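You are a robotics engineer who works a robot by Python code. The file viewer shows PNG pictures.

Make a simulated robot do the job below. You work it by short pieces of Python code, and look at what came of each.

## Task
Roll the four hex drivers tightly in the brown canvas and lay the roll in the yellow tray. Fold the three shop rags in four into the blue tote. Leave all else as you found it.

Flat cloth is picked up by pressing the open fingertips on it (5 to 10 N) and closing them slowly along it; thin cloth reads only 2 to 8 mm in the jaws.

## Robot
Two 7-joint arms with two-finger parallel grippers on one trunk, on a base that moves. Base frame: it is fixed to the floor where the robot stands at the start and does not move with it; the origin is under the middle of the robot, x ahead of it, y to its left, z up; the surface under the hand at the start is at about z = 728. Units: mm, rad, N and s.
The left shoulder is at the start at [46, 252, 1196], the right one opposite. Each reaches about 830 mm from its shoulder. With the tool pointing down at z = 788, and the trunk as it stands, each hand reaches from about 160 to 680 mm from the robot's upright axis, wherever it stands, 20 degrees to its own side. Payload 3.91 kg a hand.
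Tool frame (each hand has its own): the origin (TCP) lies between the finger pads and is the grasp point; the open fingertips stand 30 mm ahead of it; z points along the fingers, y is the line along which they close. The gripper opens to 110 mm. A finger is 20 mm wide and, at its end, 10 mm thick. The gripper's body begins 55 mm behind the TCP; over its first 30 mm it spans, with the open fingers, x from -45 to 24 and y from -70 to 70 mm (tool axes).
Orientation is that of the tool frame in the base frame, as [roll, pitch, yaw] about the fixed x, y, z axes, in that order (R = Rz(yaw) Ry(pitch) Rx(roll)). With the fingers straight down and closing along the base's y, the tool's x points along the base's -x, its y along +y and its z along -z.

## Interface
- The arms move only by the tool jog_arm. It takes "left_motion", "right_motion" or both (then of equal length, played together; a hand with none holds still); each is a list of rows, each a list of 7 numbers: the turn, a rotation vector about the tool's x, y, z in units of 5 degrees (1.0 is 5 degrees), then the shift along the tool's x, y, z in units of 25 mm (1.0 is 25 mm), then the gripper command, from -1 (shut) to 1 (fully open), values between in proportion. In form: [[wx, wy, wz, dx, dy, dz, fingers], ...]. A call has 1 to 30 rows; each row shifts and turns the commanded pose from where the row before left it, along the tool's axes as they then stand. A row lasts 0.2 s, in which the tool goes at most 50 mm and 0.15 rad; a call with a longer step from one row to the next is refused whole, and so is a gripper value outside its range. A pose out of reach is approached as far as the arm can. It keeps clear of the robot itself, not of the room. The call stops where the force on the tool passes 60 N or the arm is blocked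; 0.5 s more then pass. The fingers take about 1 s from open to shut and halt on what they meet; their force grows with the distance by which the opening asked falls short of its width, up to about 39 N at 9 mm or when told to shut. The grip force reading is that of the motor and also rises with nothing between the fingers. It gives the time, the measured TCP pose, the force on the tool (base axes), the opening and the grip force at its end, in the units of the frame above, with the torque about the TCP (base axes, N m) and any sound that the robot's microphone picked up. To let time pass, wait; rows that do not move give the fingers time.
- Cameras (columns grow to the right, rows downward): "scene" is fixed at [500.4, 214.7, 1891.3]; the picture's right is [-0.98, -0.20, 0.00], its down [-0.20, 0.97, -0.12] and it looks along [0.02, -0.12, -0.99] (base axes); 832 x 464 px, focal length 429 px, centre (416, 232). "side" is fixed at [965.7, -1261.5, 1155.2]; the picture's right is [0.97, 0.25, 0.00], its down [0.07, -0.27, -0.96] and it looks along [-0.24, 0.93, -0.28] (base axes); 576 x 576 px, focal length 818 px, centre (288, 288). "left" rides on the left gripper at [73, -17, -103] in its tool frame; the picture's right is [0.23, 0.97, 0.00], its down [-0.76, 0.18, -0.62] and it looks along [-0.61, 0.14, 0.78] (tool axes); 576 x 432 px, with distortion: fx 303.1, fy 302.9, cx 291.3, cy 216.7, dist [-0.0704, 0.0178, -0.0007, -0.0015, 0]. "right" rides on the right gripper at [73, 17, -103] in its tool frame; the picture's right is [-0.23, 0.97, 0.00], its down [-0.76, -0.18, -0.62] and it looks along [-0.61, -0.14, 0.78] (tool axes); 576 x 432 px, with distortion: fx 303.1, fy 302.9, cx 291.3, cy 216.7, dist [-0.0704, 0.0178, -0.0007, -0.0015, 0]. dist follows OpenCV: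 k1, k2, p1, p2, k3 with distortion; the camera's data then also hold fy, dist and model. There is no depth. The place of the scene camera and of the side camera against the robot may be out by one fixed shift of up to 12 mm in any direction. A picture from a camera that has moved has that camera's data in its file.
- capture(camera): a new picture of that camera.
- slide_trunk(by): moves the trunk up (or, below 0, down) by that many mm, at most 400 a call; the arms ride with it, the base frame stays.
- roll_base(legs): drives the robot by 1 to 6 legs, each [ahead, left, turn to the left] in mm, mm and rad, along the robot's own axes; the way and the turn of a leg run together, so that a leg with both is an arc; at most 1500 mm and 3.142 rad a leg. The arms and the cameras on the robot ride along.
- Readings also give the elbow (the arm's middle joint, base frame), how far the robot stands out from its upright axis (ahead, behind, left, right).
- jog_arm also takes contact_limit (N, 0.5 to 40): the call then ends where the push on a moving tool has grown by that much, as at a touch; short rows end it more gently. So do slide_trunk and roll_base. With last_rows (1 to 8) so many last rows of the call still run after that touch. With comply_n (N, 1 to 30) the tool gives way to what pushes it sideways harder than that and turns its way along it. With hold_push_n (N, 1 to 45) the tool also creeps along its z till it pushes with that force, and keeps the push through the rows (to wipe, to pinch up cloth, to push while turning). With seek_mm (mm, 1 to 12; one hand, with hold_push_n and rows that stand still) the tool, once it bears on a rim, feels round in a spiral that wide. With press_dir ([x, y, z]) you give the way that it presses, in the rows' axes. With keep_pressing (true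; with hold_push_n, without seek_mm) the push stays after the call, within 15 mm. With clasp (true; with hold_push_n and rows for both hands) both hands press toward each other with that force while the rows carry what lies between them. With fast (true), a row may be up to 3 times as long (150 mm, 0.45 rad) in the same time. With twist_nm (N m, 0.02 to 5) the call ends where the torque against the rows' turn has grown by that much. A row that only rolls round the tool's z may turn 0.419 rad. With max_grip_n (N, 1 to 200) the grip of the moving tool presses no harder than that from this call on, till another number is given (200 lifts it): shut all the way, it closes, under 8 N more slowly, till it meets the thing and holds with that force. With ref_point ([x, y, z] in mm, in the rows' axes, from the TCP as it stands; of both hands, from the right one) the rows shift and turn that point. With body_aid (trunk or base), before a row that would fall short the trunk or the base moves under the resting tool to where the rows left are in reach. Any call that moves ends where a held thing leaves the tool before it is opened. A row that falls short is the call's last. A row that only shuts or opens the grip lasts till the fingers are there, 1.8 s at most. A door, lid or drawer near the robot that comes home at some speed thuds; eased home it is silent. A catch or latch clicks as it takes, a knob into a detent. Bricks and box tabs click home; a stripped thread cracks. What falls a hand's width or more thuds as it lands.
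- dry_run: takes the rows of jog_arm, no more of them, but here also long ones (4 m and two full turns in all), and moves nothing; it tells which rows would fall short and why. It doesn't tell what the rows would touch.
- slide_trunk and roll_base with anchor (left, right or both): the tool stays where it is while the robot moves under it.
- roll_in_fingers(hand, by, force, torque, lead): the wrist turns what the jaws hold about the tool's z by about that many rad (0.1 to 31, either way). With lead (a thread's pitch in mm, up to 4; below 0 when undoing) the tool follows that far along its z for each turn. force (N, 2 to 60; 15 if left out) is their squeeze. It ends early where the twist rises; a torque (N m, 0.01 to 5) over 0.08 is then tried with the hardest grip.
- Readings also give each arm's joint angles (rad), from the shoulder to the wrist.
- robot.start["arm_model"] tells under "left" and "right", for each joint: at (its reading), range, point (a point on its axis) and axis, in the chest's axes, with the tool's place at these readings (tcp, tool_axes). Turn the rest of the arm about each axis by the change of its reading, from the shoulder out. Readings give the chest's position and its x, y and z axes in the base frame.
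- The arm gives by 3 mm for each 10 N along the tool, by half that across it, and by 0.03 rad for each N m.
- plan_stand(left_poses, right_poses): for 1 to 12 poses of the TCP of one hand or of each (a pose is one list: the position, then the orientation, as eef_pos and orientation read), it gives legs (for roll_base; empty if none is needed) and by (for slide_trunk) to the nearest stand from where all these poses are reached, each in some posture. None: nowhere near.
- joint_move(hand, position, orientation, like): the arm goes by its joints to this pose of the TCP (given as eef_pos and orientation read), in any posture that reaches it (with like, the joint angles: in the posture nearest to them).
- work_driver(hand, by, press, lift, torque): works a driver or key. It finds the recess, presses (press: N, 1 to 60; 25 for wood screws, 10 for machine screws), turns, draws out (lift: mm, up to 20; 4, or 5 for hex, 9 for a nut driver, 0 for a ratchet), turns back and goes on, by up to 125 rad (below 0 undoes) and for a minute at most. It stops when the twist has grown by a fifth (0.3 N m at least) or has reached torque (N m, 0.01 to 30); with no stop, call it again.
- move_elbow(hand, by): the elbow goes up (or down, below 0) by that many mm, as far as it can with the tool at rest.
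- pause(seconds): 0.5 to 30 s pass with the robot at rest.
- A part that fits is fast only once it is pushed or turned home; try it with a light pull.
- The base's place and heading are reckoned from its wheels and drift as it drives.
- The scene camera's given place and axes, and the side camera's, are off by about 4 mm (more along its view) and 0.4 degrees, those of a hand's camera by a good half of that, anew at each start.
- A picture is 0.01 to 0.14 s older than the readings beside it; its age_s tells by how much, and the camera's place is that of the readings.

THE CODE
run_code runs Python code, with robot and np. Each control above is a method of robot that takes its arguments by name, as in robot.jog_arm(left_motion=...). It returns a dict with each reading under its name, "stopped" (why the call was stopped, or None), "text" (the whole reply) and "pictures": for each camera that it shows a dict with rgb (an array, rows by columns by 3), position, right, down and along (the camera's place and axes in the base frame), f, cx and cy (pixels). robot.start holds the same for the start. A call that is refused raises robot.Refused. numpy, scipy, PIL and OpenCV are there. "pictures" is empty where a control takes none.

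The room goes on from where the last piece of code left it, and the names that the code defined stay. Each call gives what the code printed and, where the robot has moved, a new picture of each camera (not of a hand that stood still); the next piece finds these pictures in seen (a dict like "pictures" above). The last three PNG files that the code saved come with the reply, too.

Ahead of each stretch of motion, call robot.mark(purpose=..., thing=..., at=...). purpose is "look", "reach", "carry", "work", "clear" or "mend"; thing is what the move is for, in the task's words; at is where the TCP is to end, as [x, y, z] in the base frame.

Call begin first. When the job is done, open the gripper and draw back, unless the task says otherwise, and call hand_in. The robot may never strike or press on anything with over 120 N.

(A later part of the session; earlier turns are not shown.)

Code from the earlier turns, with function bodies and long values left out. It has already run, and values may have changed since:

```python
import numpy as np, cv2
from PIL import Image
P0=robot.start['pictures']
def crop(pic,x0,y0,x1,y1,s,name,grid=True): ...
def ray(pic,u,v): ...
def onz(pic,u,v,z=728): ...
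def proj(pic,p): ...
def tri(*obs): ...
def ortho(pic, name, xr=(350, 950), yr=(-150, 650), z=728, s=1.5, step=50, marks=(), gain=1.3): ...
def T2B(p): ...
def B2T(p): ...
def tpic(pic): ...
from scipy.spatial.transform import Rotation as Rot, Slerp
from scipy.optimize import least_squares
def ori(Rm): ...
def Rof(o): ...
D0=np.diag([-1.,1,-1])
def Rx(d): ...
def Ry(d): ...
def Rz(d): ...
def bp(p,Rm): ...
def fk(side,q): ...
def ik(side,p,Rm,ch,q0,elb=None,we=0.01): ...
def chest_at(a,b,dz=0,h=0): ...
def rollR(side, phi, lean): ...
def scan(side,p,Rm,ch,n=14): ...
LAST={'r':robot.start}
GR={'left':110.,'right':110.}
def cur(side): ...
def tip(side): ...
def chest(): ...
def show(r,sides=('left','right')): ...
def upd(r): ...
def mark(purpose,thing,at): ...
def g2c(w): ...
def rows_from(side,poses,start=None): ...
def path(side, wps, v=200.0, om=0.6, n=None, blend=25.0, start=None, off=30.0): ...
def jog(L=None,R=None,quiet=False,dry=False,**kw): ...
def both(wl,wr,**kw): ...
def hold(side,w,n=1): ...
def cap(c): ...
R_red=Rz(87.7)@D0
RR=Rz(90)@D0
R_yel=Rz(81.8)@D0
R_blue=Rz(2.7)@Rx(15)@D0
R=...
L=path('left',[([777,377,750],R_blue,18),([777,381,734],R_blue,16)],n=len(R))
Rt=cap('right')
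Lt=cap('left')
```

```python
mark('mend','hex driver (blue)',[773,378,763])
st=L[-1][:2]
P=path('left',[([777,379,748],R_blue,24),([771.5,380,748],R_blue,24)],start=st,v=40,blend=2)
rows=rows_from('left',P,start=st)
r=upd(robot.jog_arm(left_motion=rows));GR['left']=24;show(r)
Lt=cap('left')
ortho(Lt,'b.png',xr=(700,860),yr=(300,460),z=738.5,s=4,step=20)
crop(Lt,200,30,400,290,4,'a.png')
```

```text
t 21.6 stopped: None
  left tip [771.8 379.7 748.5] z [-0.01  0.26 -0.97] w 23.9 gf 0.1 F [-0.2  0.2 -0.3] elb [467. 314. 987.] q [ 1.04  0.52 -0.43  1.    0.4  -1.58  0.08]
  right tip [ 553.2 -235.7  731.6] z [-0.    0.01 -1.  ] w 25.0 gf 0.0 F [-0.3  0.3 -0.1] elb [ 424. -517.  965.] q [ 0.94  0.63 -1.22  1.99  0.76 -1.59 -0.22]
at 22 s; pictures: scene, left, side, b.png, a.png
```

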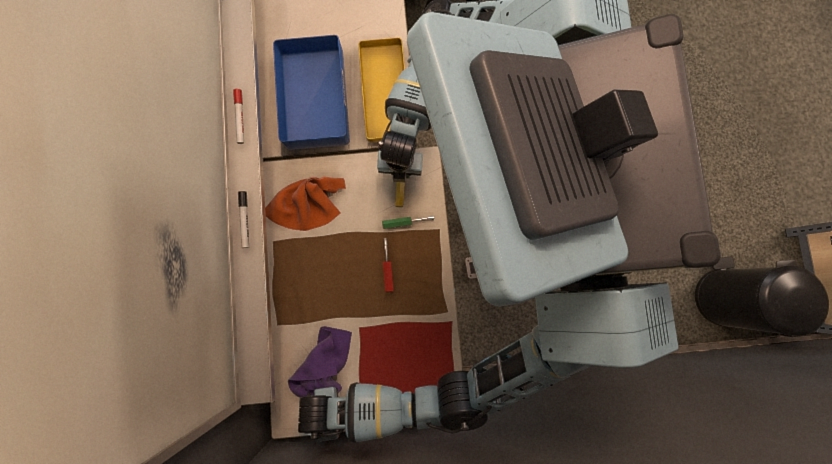

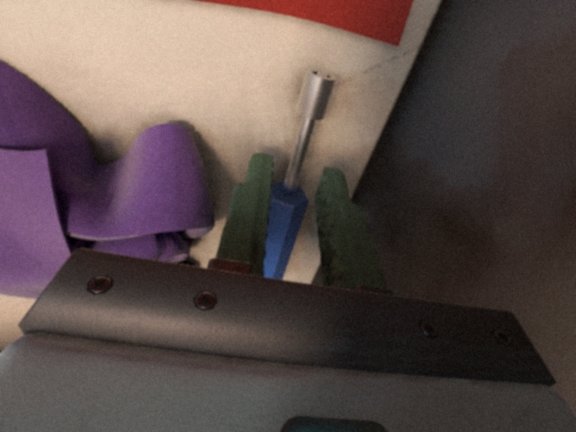

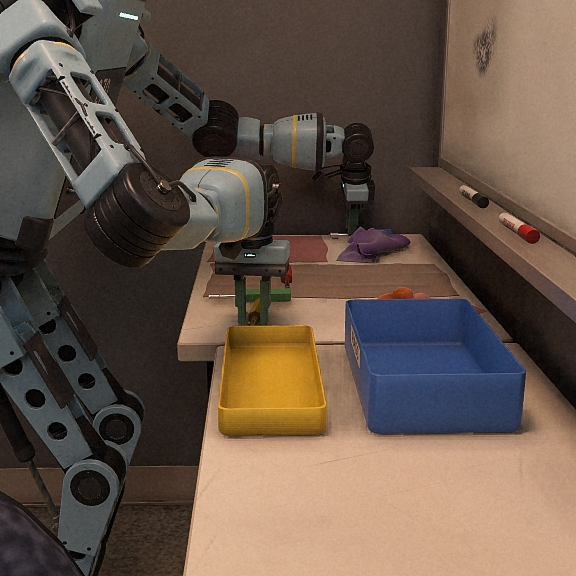

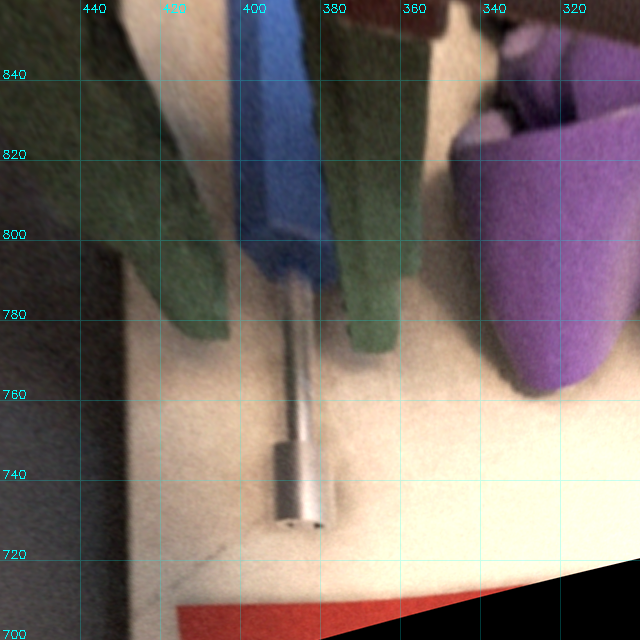

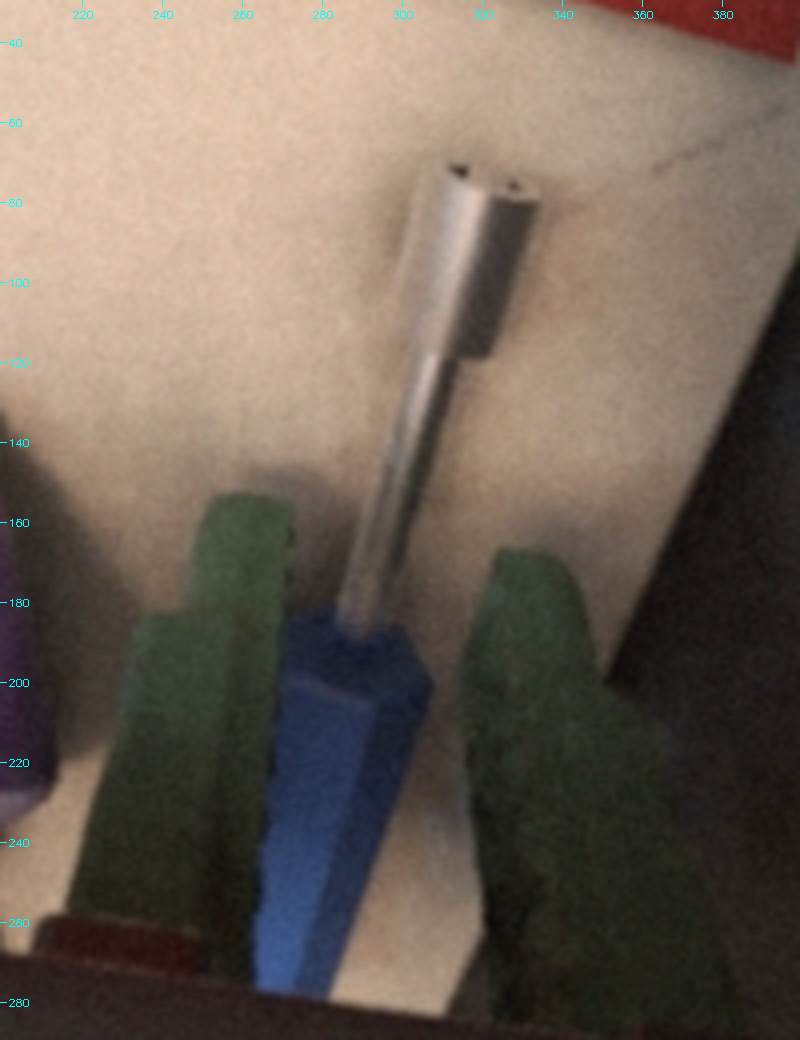

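```python
def toolcam(pic,side,r):
    p=np.array(r[side+'_eef_pos']);Rm=Rof(r[side+'_orientation']);q=dict(pic)
    q['position']=Rm.T@(pic['position']-p)
    for k in ('right','down','along'): q[k]=Rm.T@pic[k]
    return q
tiles=[]
for side in ('left','right'):
    c=toolcam(P0[side],side,robot.start);row=[]
    for sg in (-1,1):
        pts=np.array([[10,sg*55,30],[-10,sg*55,30],[10,sg*65,30],[10,sg*55,0],[-10,sg*55,0]],float);uv=proj(c,pts);print(side,sg,uv.round(1).tolist())
        x0,y0=(uv[0]-[40,25]).astype(int);im=np.clip(cv2.resize(c['rgb'][y0:y0+80,x0:x0+80],None,fx=7,fy=7,interpolation=cv2.INTER_CUBIC)*1.6,0,255).astype(np.uint8)
        for u,v in uv: cv2.drawMarker(im,(int((u-x0+.5)*7),int((v-y0+.5)*7)),(0,255,255),cv2.MARKER_CROSS,10,1)
        cv2.putText(im,f'{side} {x0},{y0}',(5,15),0,0.5,(255,255,0),1);row.append(im)
    tiles.append(np.hstack(row))
Image.fromarray(np.vstack(tiles)).save('a.png')
```

```text
left -1 [[180.5, 124.3], [180.0, 162.1], [158.4, 119.8], [157.8, 154.4], [159.5, 196.5]]
left 1 [[401.6, 171.8], [385.7, 202.7], [419.1, 175.8], [421.4, 206.9], [401.0, 240.0]]
right -1 [[180.9, 174.2], [197.0, 205.0], [163.3, 178.1], [161.2, 209.8], [181.7, 242.7]]
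right 1 [[402.0, 127.4], [402.5, 164.9], [423.9, 123.0], [424.7, 158.0], [422.9, 199.7]]
at 22 s; pictures: a.png
```

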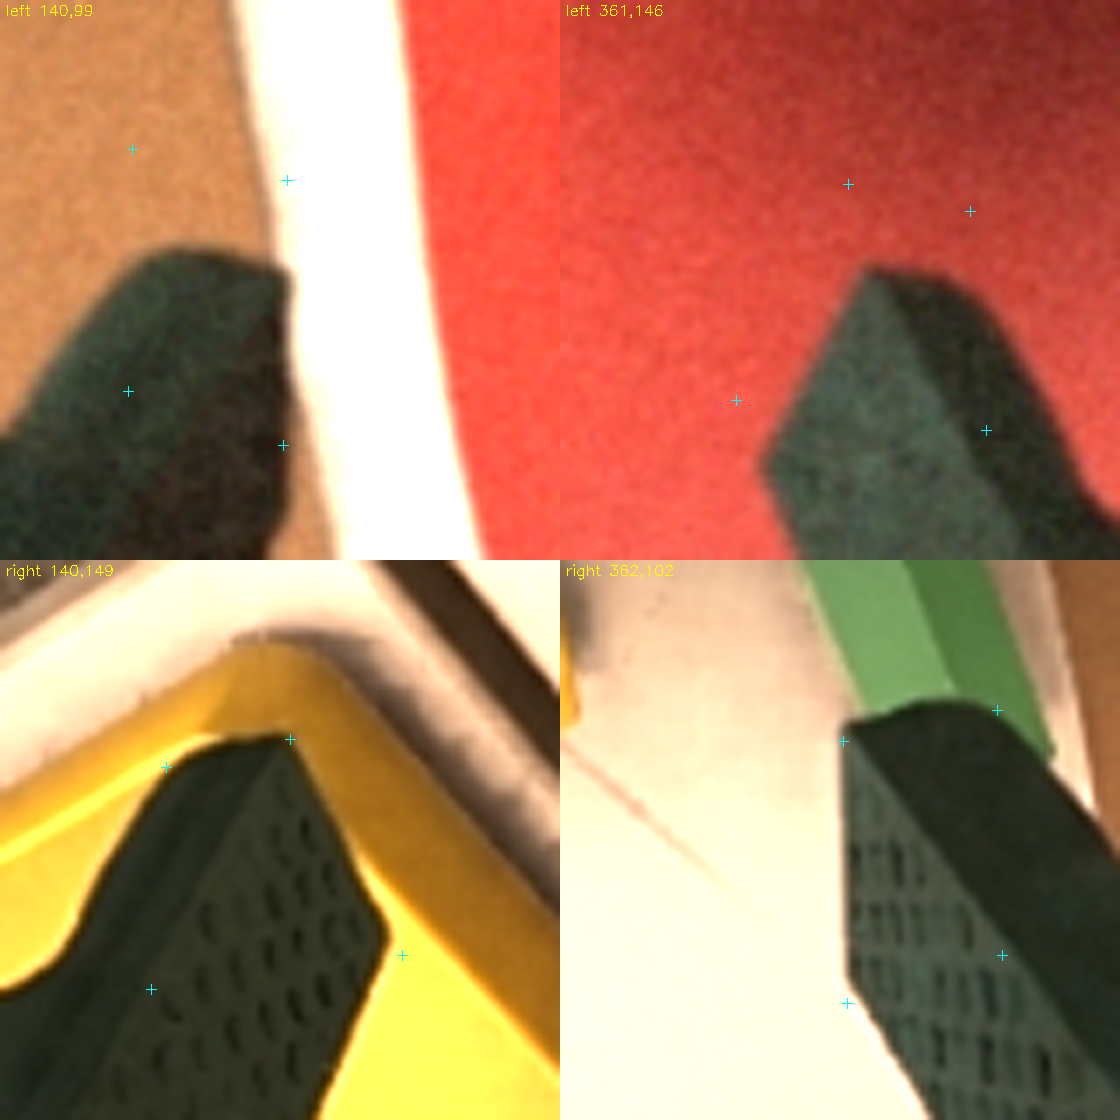

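```python
OBS={'left':[(180.9,137.2),(180.8,172.1),(404.2,183.5),(388.8,211.9)],'right':[(180.6,173.2),(195.4,202.4),(401.8,124.6),(402.4,161.5)]}
PT=np.array([[10,-55,30],[-10,-55,30],[10,55,30],[-10,55,30]],float)
CORR={}
def applycorr(pic,x):
    A=np.stack([pic['right'],pic['down'],pic['along']],1);q=dict(pic)
    q['position']=pic['position']+A@x[:3];A2=A@Rot.from_rotvec(np.radians(x[3:])).as_matrix()
    q['right'],q['down'],q['along']=A2.T;return q
for side in OBS:
    c=toolcam(P0[side],side,robot.start)
    f=lambda x:np.concatenate([(proj(applycorr(c,x),PT)-np.array(OBS[side])).ravel()/0.7,x[:3]/2.5,x[3:]/0.25])
    s=least_squares(f,np.zeros(6));CORR[side]=s.x;print(side,s.x.round(2),s.fun[:8].round(1))
def fix(pic,c): 
    q=tpic(pic)
    return applycorr(q,CORR[c]) if c in CORR else q
def cap(c): return fix(robot.capture(camera=c)['pictures'][c],c)
Lt=cap('left')
for n,(u,v) in dict(shaft0=(289,186),sock0=(311,119),tip=(323,74)).items(): print(n,onz(Lt,u,v,738.5).round(1))
```

```text
left [-0.66 -5.55  1.21  0.05 -0.09  0.07] [ 0.6 -1.7  0.1  1.6  0.2 -1.4 -1.   1.5]
right [ 0.24  0.97  0.53 -0.05 -0.    0.15] [-0.9 -1.5  1.2  1.1 -0.1 -0.3 -0.1  0.9]
shaft0 [783.6 383.  738.5]
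sock0 [744.8 383.2 738.5]
tip [724.1 382.  738.5]
at 22 s; pictures: none, as the robot has not moved
```

```python
R_blue=Rz(1)@Rx(15)@D0
mark('reach','hex driver (blue)',[771.5,377,763])
r=jog(L=path('left',[([771.5,384.3,734],R_blue,17)],v=40))
r=jog(hold('left',0),hold('right',0),max_grip_n=30)
mark('carry','hex driver (yellow)',[637,-11,775])
R=path('right',[([553,-236,785],None,0),([632,-30,785],RR,0),([638,-10.5,770],RR,0),([638,-10.5,758],RR,0)],v=170)
r=jog(R=R)
Rt=cap('right')
ortho(Rt,'a.png',xr=(560,700),yr=(-90,110),z=739.5,s=4,step=20)
ortho(Rt,'b.png',xr=(560,700),yr=(-90,110),z=765,s=4,step=20)
```

```text
t 22.4 stopped: None
  left tip [771.5 384.7 734.9] z [-0.    0.26 -0.97] w 17.2 gf 0.3 F [-1.  -0.7  4.3] elb [467. 314. 986.] q [ 1.04  0.52 -0.44  0.96  0.4  -1.53  0.04]
t 23.6 stopped: None
  left tip [771.4 384.7 733.9] z [-0.    0.26 -0.97] w 5.7 gf 34.6 F [0.3 1.1 2.7] elb [467. 314. 986.] q [ 1.03  0.52 -0.44  0.95  0.4  -1.53  0.04]
  right tip [ 552.7 -234.8  732.1] z [-0.    0.01 -1.  ] w 5.7 gf 34.5 F [0.2 0.1 2. ] elb [ 424. -516.  965.] q [ 0.94  0.63 -1.22  1.99  0.76 -1.6  -0.22]
t 26.9 stopped: None
  right tip [636.7 -12.8 756.7] z [ 0.   -0.01 -1.  ] w 5.7 gf 34.3 F [-0.2  0.1 -0.6] elb [ 509. -293.  983.] q [ 1.19 -0.07 -1.28  1.28  0.77 -1.62 -0.35]
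at 27 s; pictures: scene, right, left, side, a.png, b.png
```

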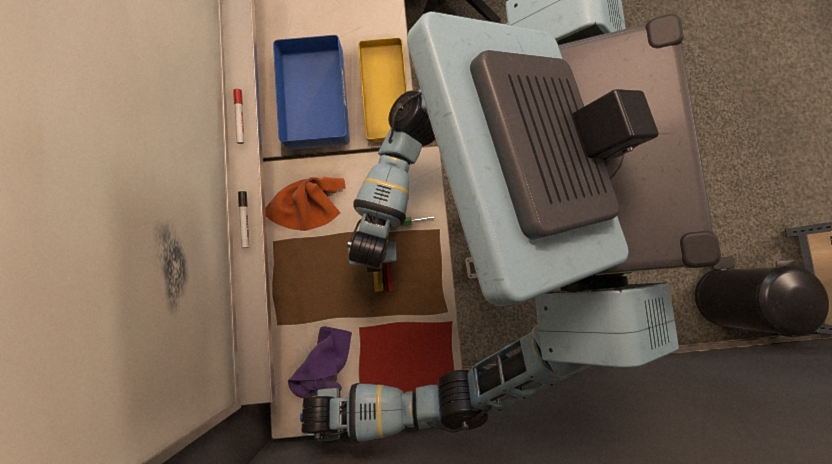

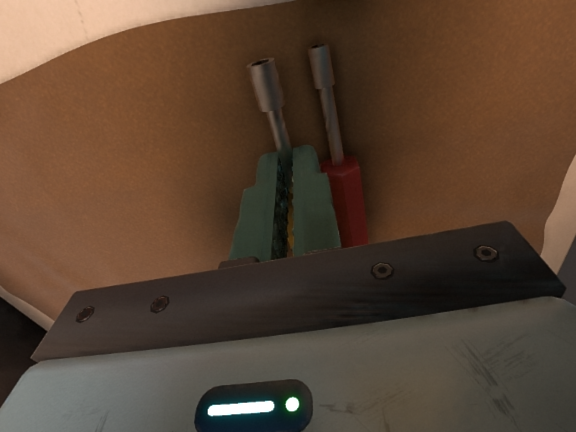

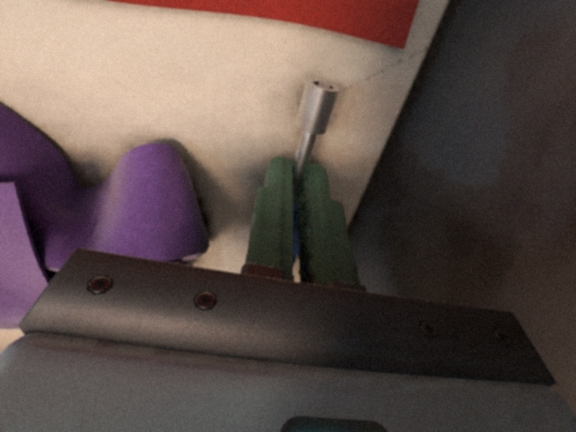

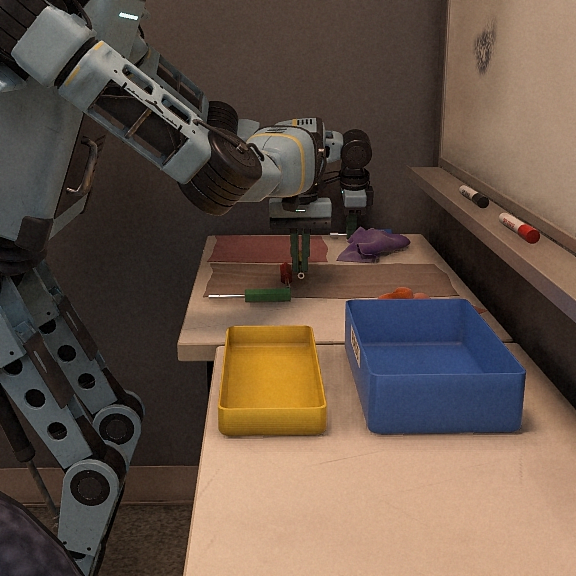

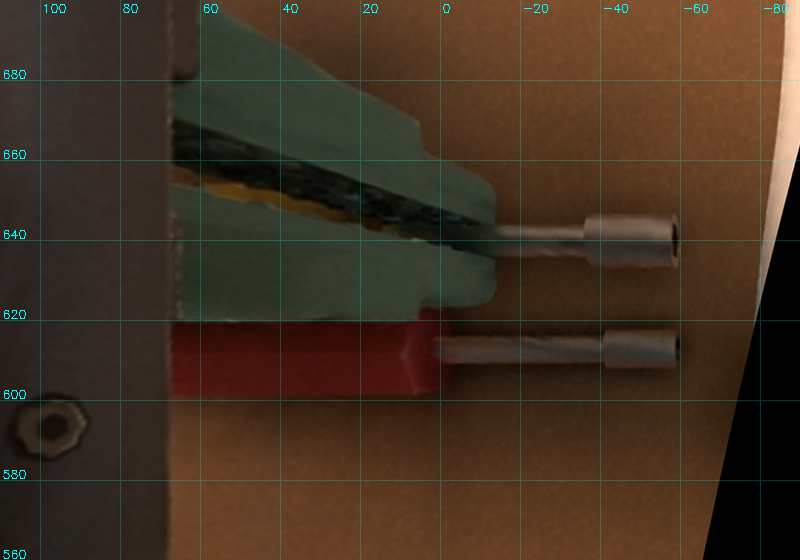

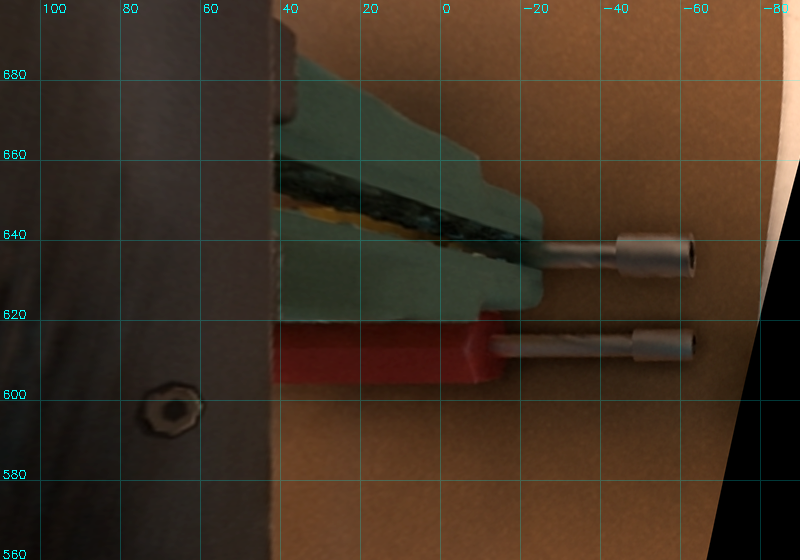

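```python
mark('carry','hex driver (yellow)',[638,-11.5,763])
r=jog(R=path('right',[([638.2,-11.5,748],RR,0),([638,-11.5,731.5],RR,0)],v=25),contact_limit=2.5)
```

```text
t 29.1 stopped: stopped in row 7 (right hand): the force on the tool changed by as much as was asked; the commanded pose now lies on the row's line, as far along as the tool got
  right tip [638.5 -10.9 732.9] z [-0.01  0.   -1.  ] w 5.7 gf 34.2 F [-0.1 -0.4  1.6] elb [ 503. -288.  977.] q [ 1.17 -0.08 -1.29  1.2   0.76 -1.56 -0.4 ]
at 29 s; pictures: scene, right, side
```

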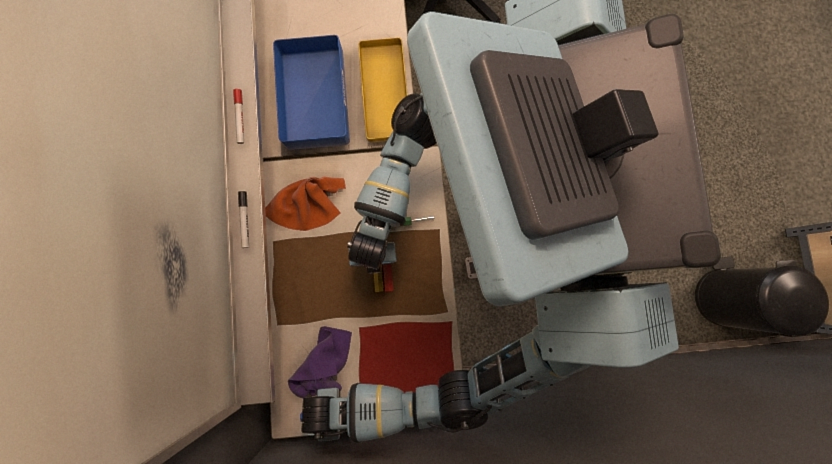

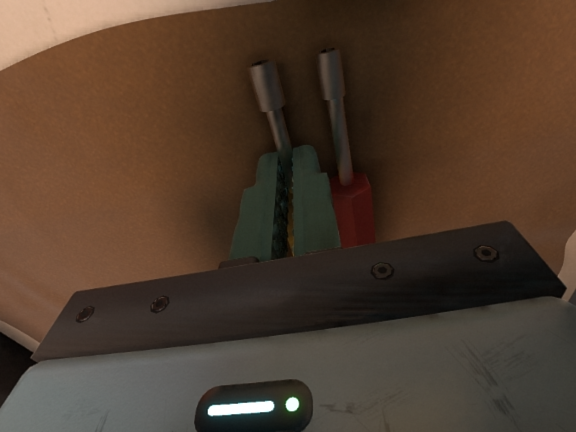

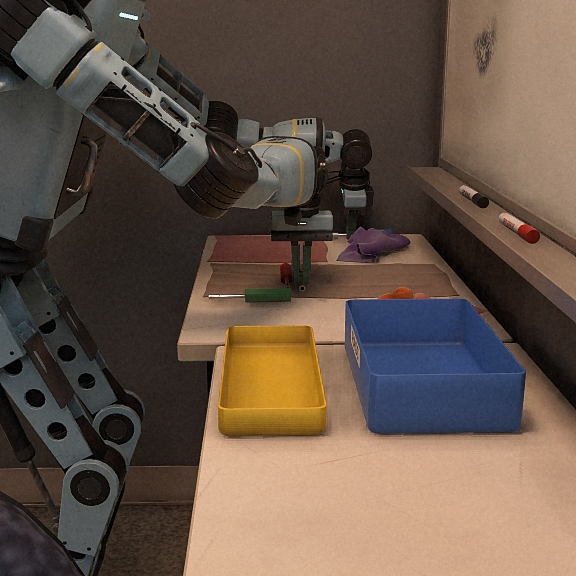

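```python
mark('clear','hex driver (yellow)',[638,-11,810])
r=jog(R=hold('right',14),quiet=True)
R_gr=Rz(183.5)@D0
RLp=Rz(-90)@Rx(15)@D0
mark('carry','hex driver (blue)',[632,90,815])
L,R=both([([771,380,790],None,0),([700,230,800],Rz(-45)@Rx(15)@D0,0),([640,95,790],RLp,0)],
         [([638.5,-11,780],RR,16),([530,-100,785],Rz(175)@D0,28),([521,-106.8,765],R_gr,28)],v=170,om=0.65)
jog(L,R,dry=True)
r=jog(L[:7],R[:7])
if not r['stopped'] and B2T(r['left_elbow'])[1]<350:
    r=jog(L[7:],R[7:])
Rt=cap('right');Lt=cap('left')
ortho(Rt,'a.png',xr=(440,640),yr=(-180,-20),z=738.5,s=4,step=20)
ortho(Lt,'b.png',xr=(560,720),yr=(-60,200),z=739.5,s=4,step=20)
```

```text
dry 15 every row is in reach
t 31.7 stopped: None
  left tip [715.6 263.9 797.6] z [ 0.15  0.22 -0.96] w 5.7 gf 34.8 F [ 0.5  0.4 -0.8] elb [407. 345. 961.] q [ 0.82  0.63 -0.52  1.7   0.5  -1.76 -0.16]
  right tip [590.4 -50.4 782.8] z [ 0.  0. -1.] w 19.5 gf 0.1 F [0.3 0.4 0.1] elb [ 518. -351.  988.] q [ 1.23  0.11 -1.38  1.63  0.88 -1.68 -0.82]
t 33.8 stopped: None
  left tip [639.8  95.  791.5] z [ 0.26 -0.   -0.97] w 5.7 gf 34.8 F [ 0.3  0.6 -0.6] elb [396. 335. 948.] q [ 0.78  0.62 -0.83  2.05  0.54 -1.67 -0.64]
  right tip [ 520.9 -107.4  764.7] z [-0.  0. -1.] w 26.5 gf 0.1 F [0.  0.4 0.1] elb [ 520. -415. 1003.] q [ 1.29  0.31 -1.62  1.94  0.92 -1.57 -1.56]
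at 34 s; pictures: scene, right, left, side, a.png, b.png
```

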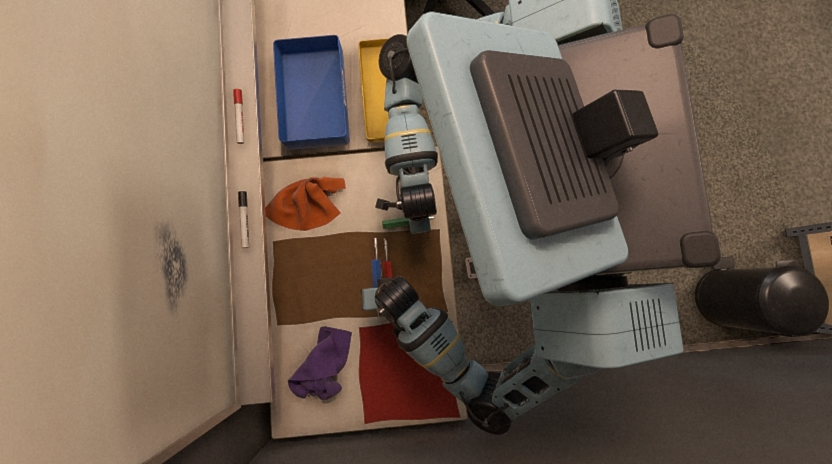

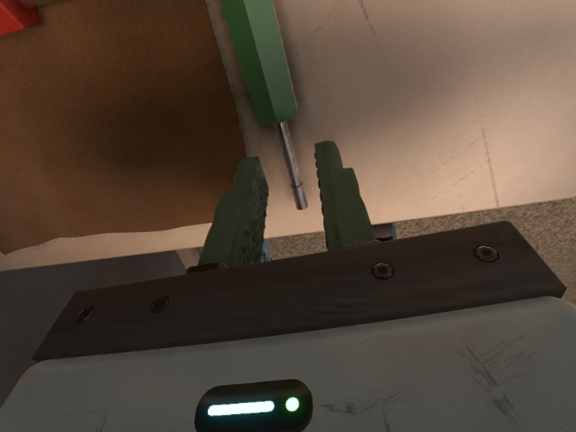

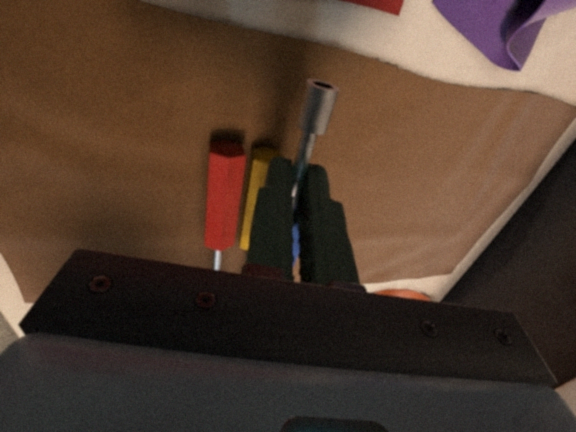

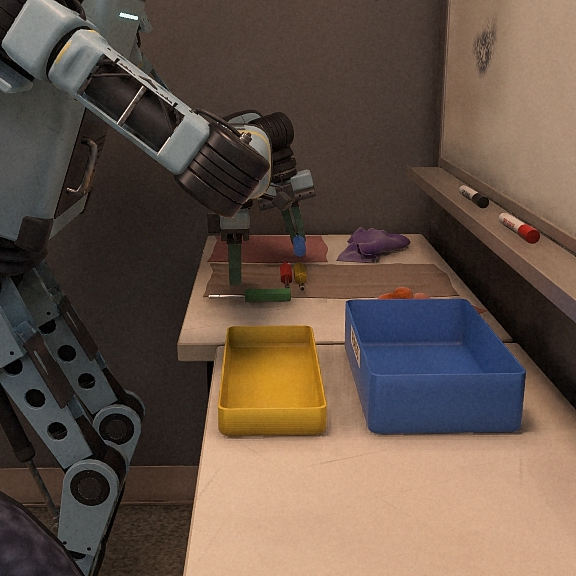

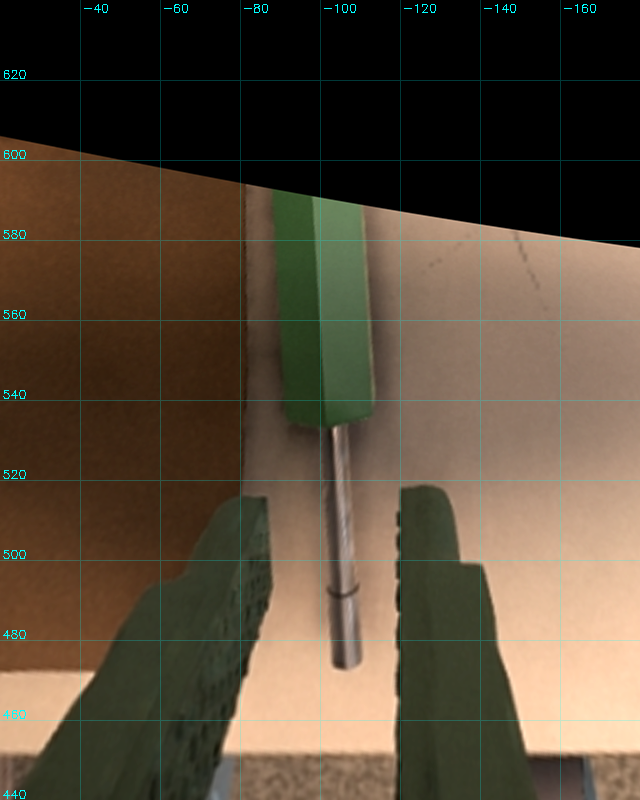

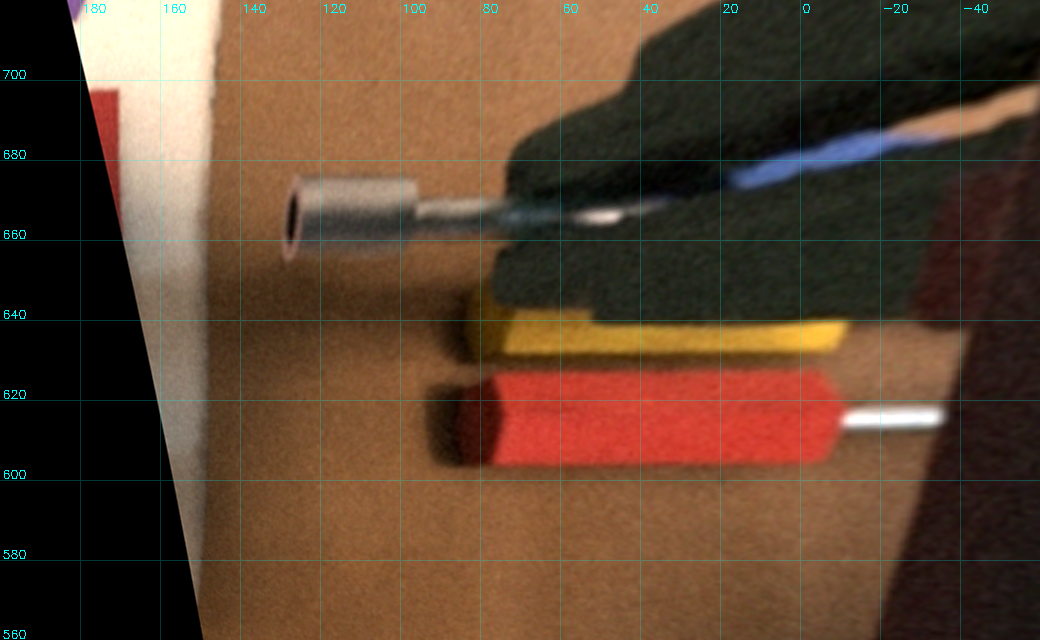

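```python
mark('carry','hex driver (blue)',[634,73,785])
R_gr=Rz(183)@D0
L,R=both([([642.2,74,772],RLp,0),([642.2,73.5,763],RLp,0)],[([521,-104.8,745],R_gr,22),([521,-104.8,731.5],R_gr,20)],v=45,blend=5)
r=jog(L,R)
r=jog(L=path('left',[([642.2,73.5,754],RLp,0)],v=12),contact_limit=1.5)
Lt=cap('left');SDn=cap('side')
ortho(Lt,'b.png',xr=(560,720),yr=(-60,200),z=739.5,s=4,step=20)
crop(SDn,250,220,350,310,8,'a.png')
```

```text
t 35.2 stopped: None
  left tip [642.3  73.  762.6] z [ 0.26 -0.   -0.97] w 5.7 gf 35.4 F [ 0.4  0.7 -1.1] elb [397. 316. 936.] q [ 0.77  0.55 -0.88  1.97  0.48 -1.62 -0.63]
  right tip [ 521.  -105.2  731.6] z [ 0. -0. -1.] w 21.6 gf 0.0 F [-0.3  0.2  0. ] elb [ 512. -411.  990.] q [ 1.24  0.29 -1.65  1.86  0.87 -1.51 -1.58]
t 36.6 stopped: stopped in row 4 (left hand): the force on the tool changed by as much as was asked; the commanded pose now lies on the row's line, as far along as the tool got
  left tip [642.3  73.3 758.4] z [ 0.26 -0.   -0.97] w 5.7 gf 35.5 F [0.4 0.4 0.2] elb [396. 315. 935.] q [ 0.77  0.55 -0.88  1.96  0.47 -1.61 -0.63]
at 37 s; pictures: scene, right, left, side, b.png, a.png
```

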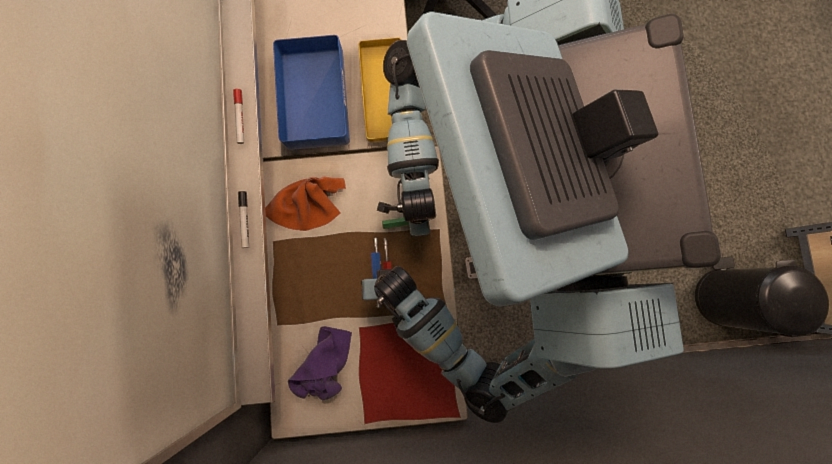

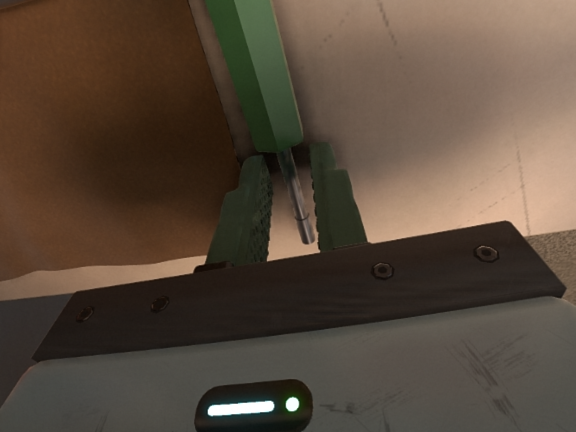

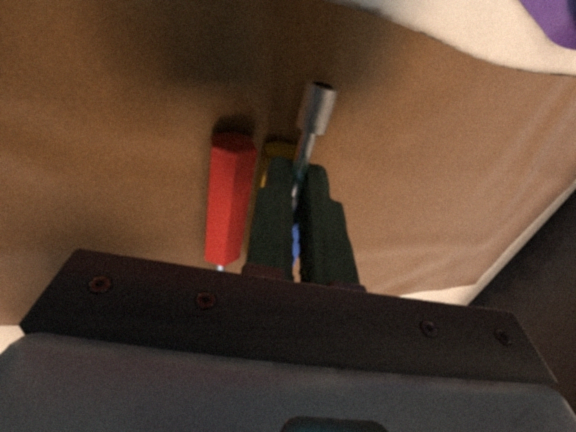

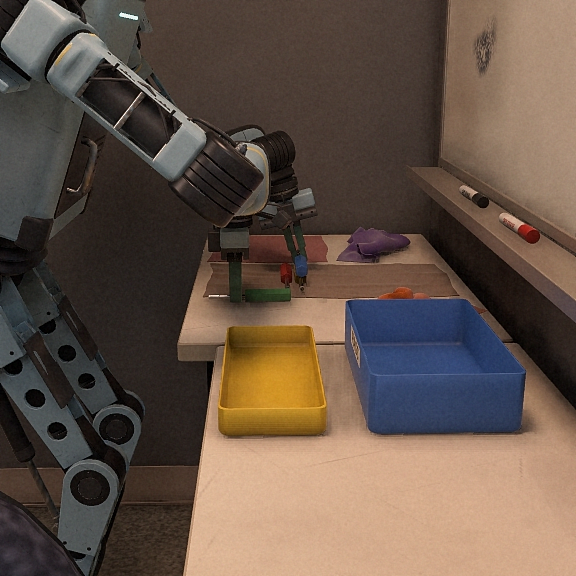

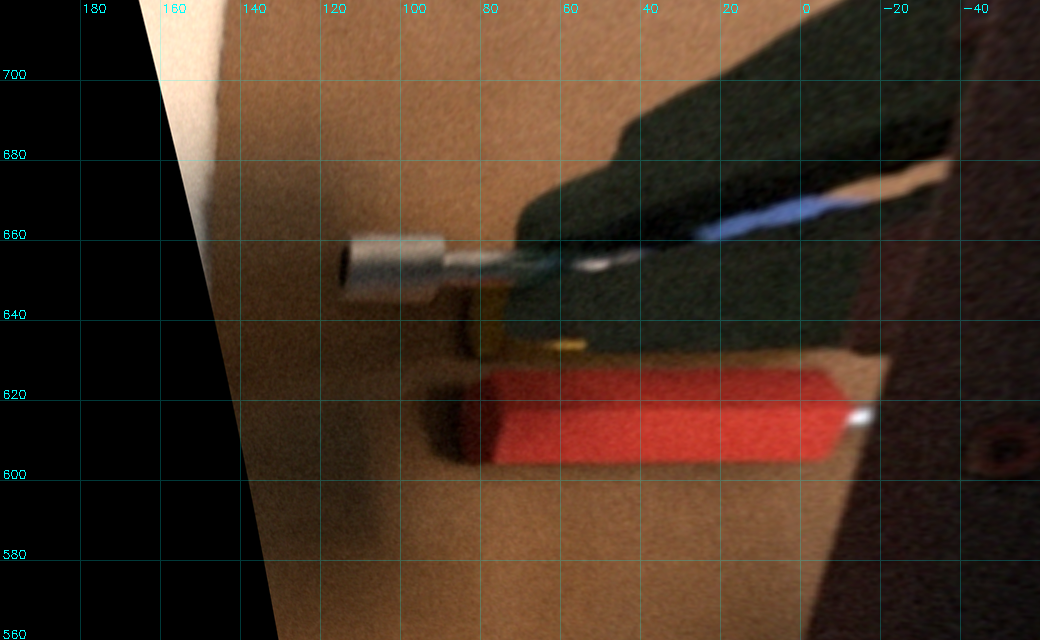

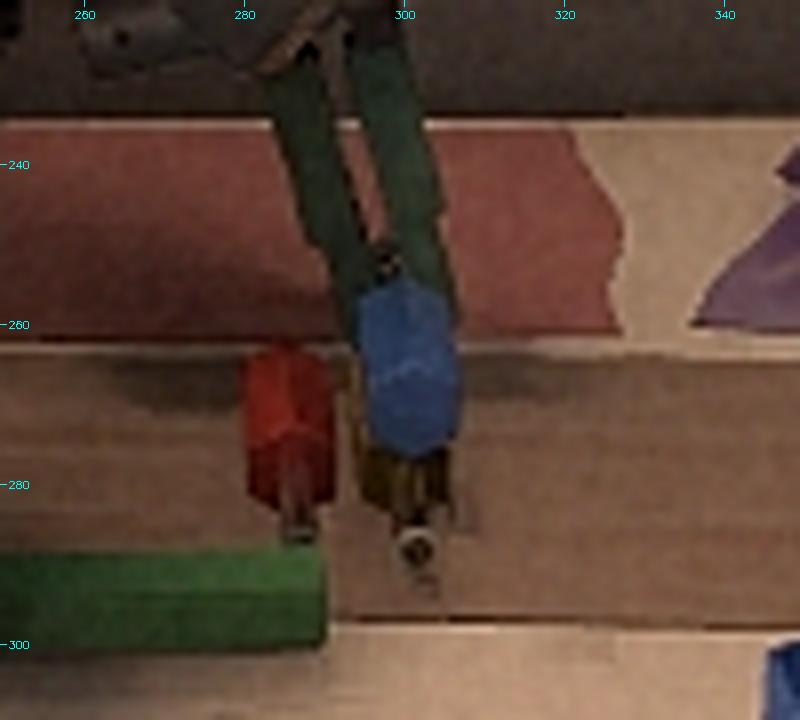

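```python
mark('carry','hex driver (blue)',[633,73,786])
L=path('left',[([641.2,73.3,757.2],RLp,0)],n=2)
r=jog(L,hold('right',0,2))
mark('clear','hex driver (blue)',[630,80,820])
r=jog(L=hold('left',14),quiet=True)
RL=Rz(-90)@D0
mark('carry','hex driver (green)',[613,74,810])
L,R=both([([632,76,792],RLp,18),([540,200,810],RL,30),([480,210,800],RL,30)],
         [([521,-105,790],None,0),([575,-30,800],Rz(130)@D0,0),([610,65,795],RR,0),([612.6,74,775],RR,0)],v=150,om=0.65)
jog(L,R,dry=True)
ch=chest()
for P in (L[len(L)//2],L[-1]):
    q,e,pts=ik('left',P[0],P[1],ch,np.array(LAST['r']['left_joint angles']));print(q.round(2),e,pts[3].round())
SDn=cap('side');crop(SDn,250,220,350,310,8,'a.png')
```

```text
t 37.3 stopped: None
  left tip [641.5  73.2 758.2] z [ 0.25  0.   -0.97] w 5.7 gf 35.2 F [0.6 1.2 2.1] elb [397. 314. 935.] q [ 0.77  0.55 -0.89  1.96  0.47 -1.62 -0.63]
  right tip [ 521.  -105.1  731.8] z [ 0. -0. -1.] w 5.7 gf 28.7 F [-0.1  0.1  0.3] elb [ 512. -411.  990.] q [ 1.24  0.29 -1.65  1.86  0.87 -1.51 -1.58]
dry 17 every row is in reach
[ 0.69  0.82 -0.73  2.21  0.77 -1.73 -0.63] 0.0007550579223469195 [359. 390. 977.]
[ 0.53  1.18 -0.76  2.4   0.9  -1.51 -0.53] 0.0018403390991606793 [ 304.  461. 1059.]
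at 38 s; pictures: scene, right, left, side, a.png
```

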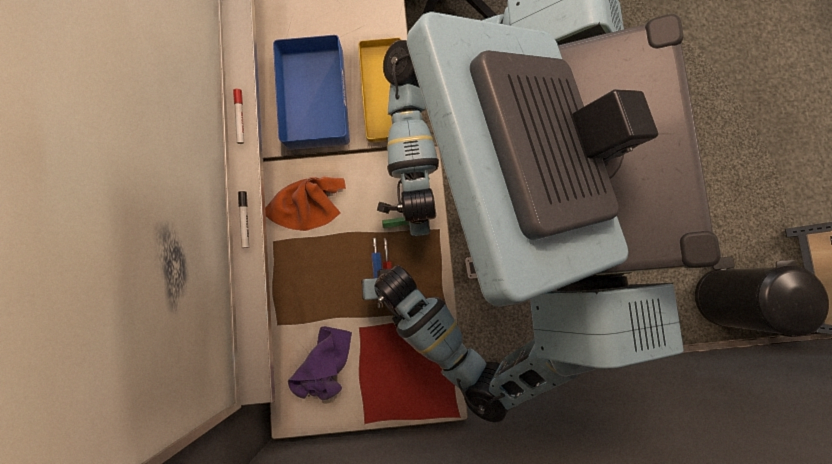

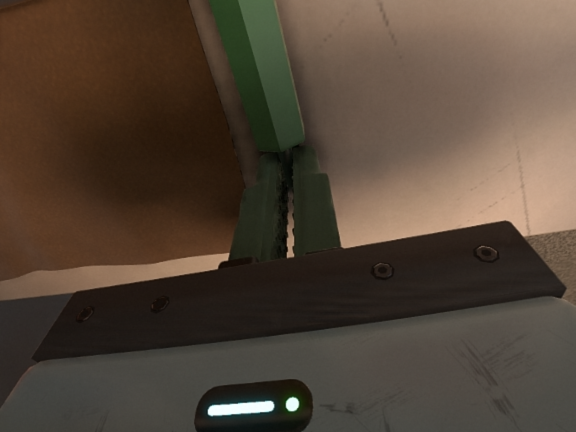

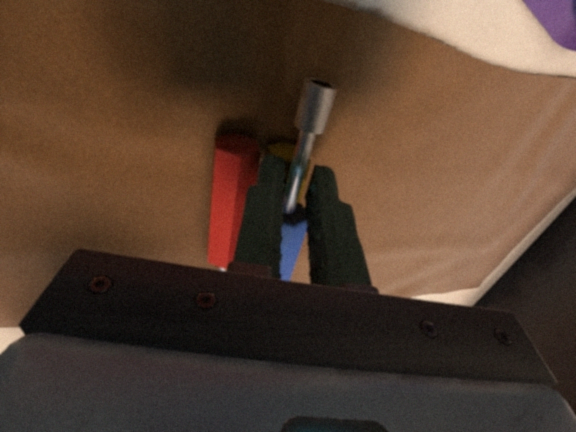

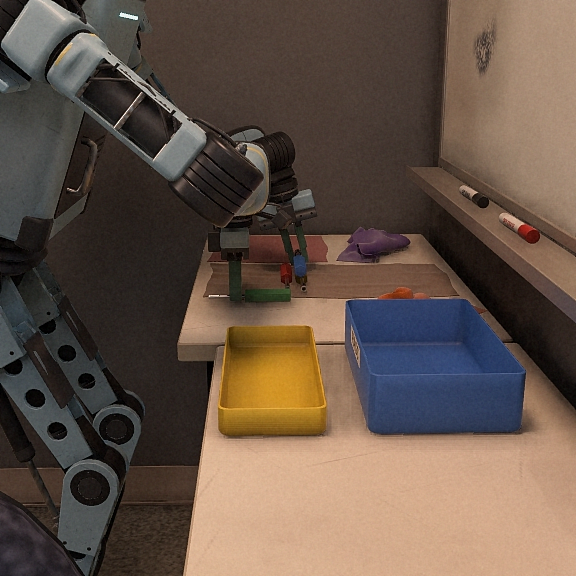

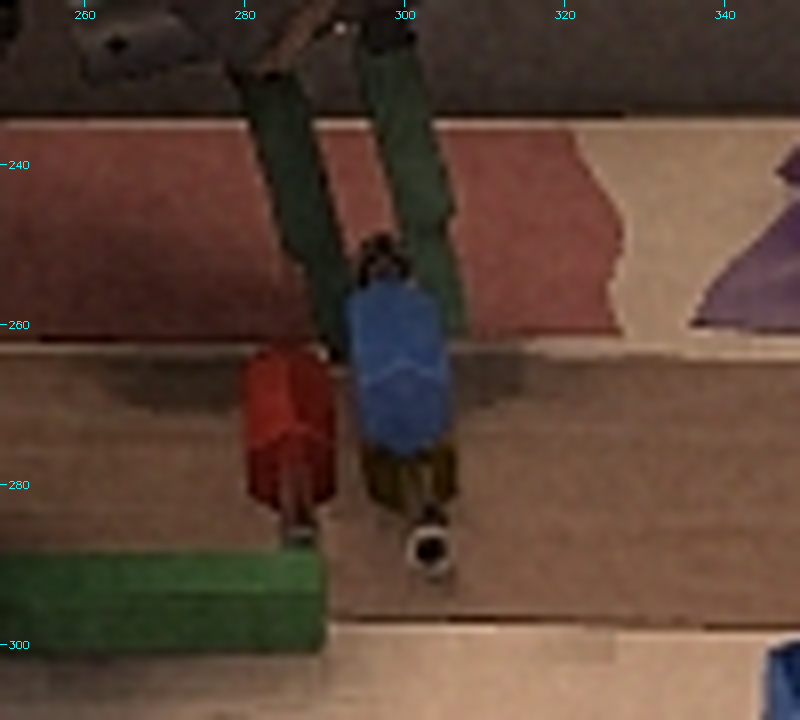

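```python
RLk=Rz(-90)@Rx(12)@D0
mark('carry','hex driver (green)',[613,74,810])
L,R=both([([632,76,792],RLp,18),([650,235,795],RLk,30)],
         [([521,-105,790],None,0),([575,-30,800],Rz(130)@D0,0),([610,65,795],RR,0),([612.6,74,778],RR,0)],v=150,om=0.65)
L=path('left',[([632,76,792],RLp,18),([650,235,795],RLk,30)],n=11);L+= [L[-1]]*(len(R)-len(L))
jog(L,R,dry=True)
r=jog(L[:7],R[:7])
if not r['stopped'] and B2T(r['left_elbow'])[1]<345:
    r=jog(L[7:],R[7:])
Rt=cap('right');Lt=cap('left')
ortho(Rt,'a.png',xr=(560,700),yr=(-40,160),z=739.5,s=4,step=20)
SDn=cap('side');crop(SDn,250,220,350,310,8,'b.png')
```

```text
dry 17 every row is in reach
t 39.8 stopped: None
  left tip [642.5 167.4 793.9] z [ 0.23 -0.   -0.97] w 24.7 gf 0.1 F [-0.4  0.2 -0.1] elb [373. 383. 977.] q [ 0.74  0.79 -0.73  2.05  0.69 -1.58 -0.74]
  right tip [553.5 -61.  795.5] z [-0. -0. -1.] w 5.7 gf 28.4 F [-0.5  0.3 -0.4] elb [ 524. -368.  996.] q [ 1.26  0.16 -1.46  1.79  0.94 -1.69 -1.1 ]
at 40 s; pictures: scene, right, left, side, a.png, b.png
```

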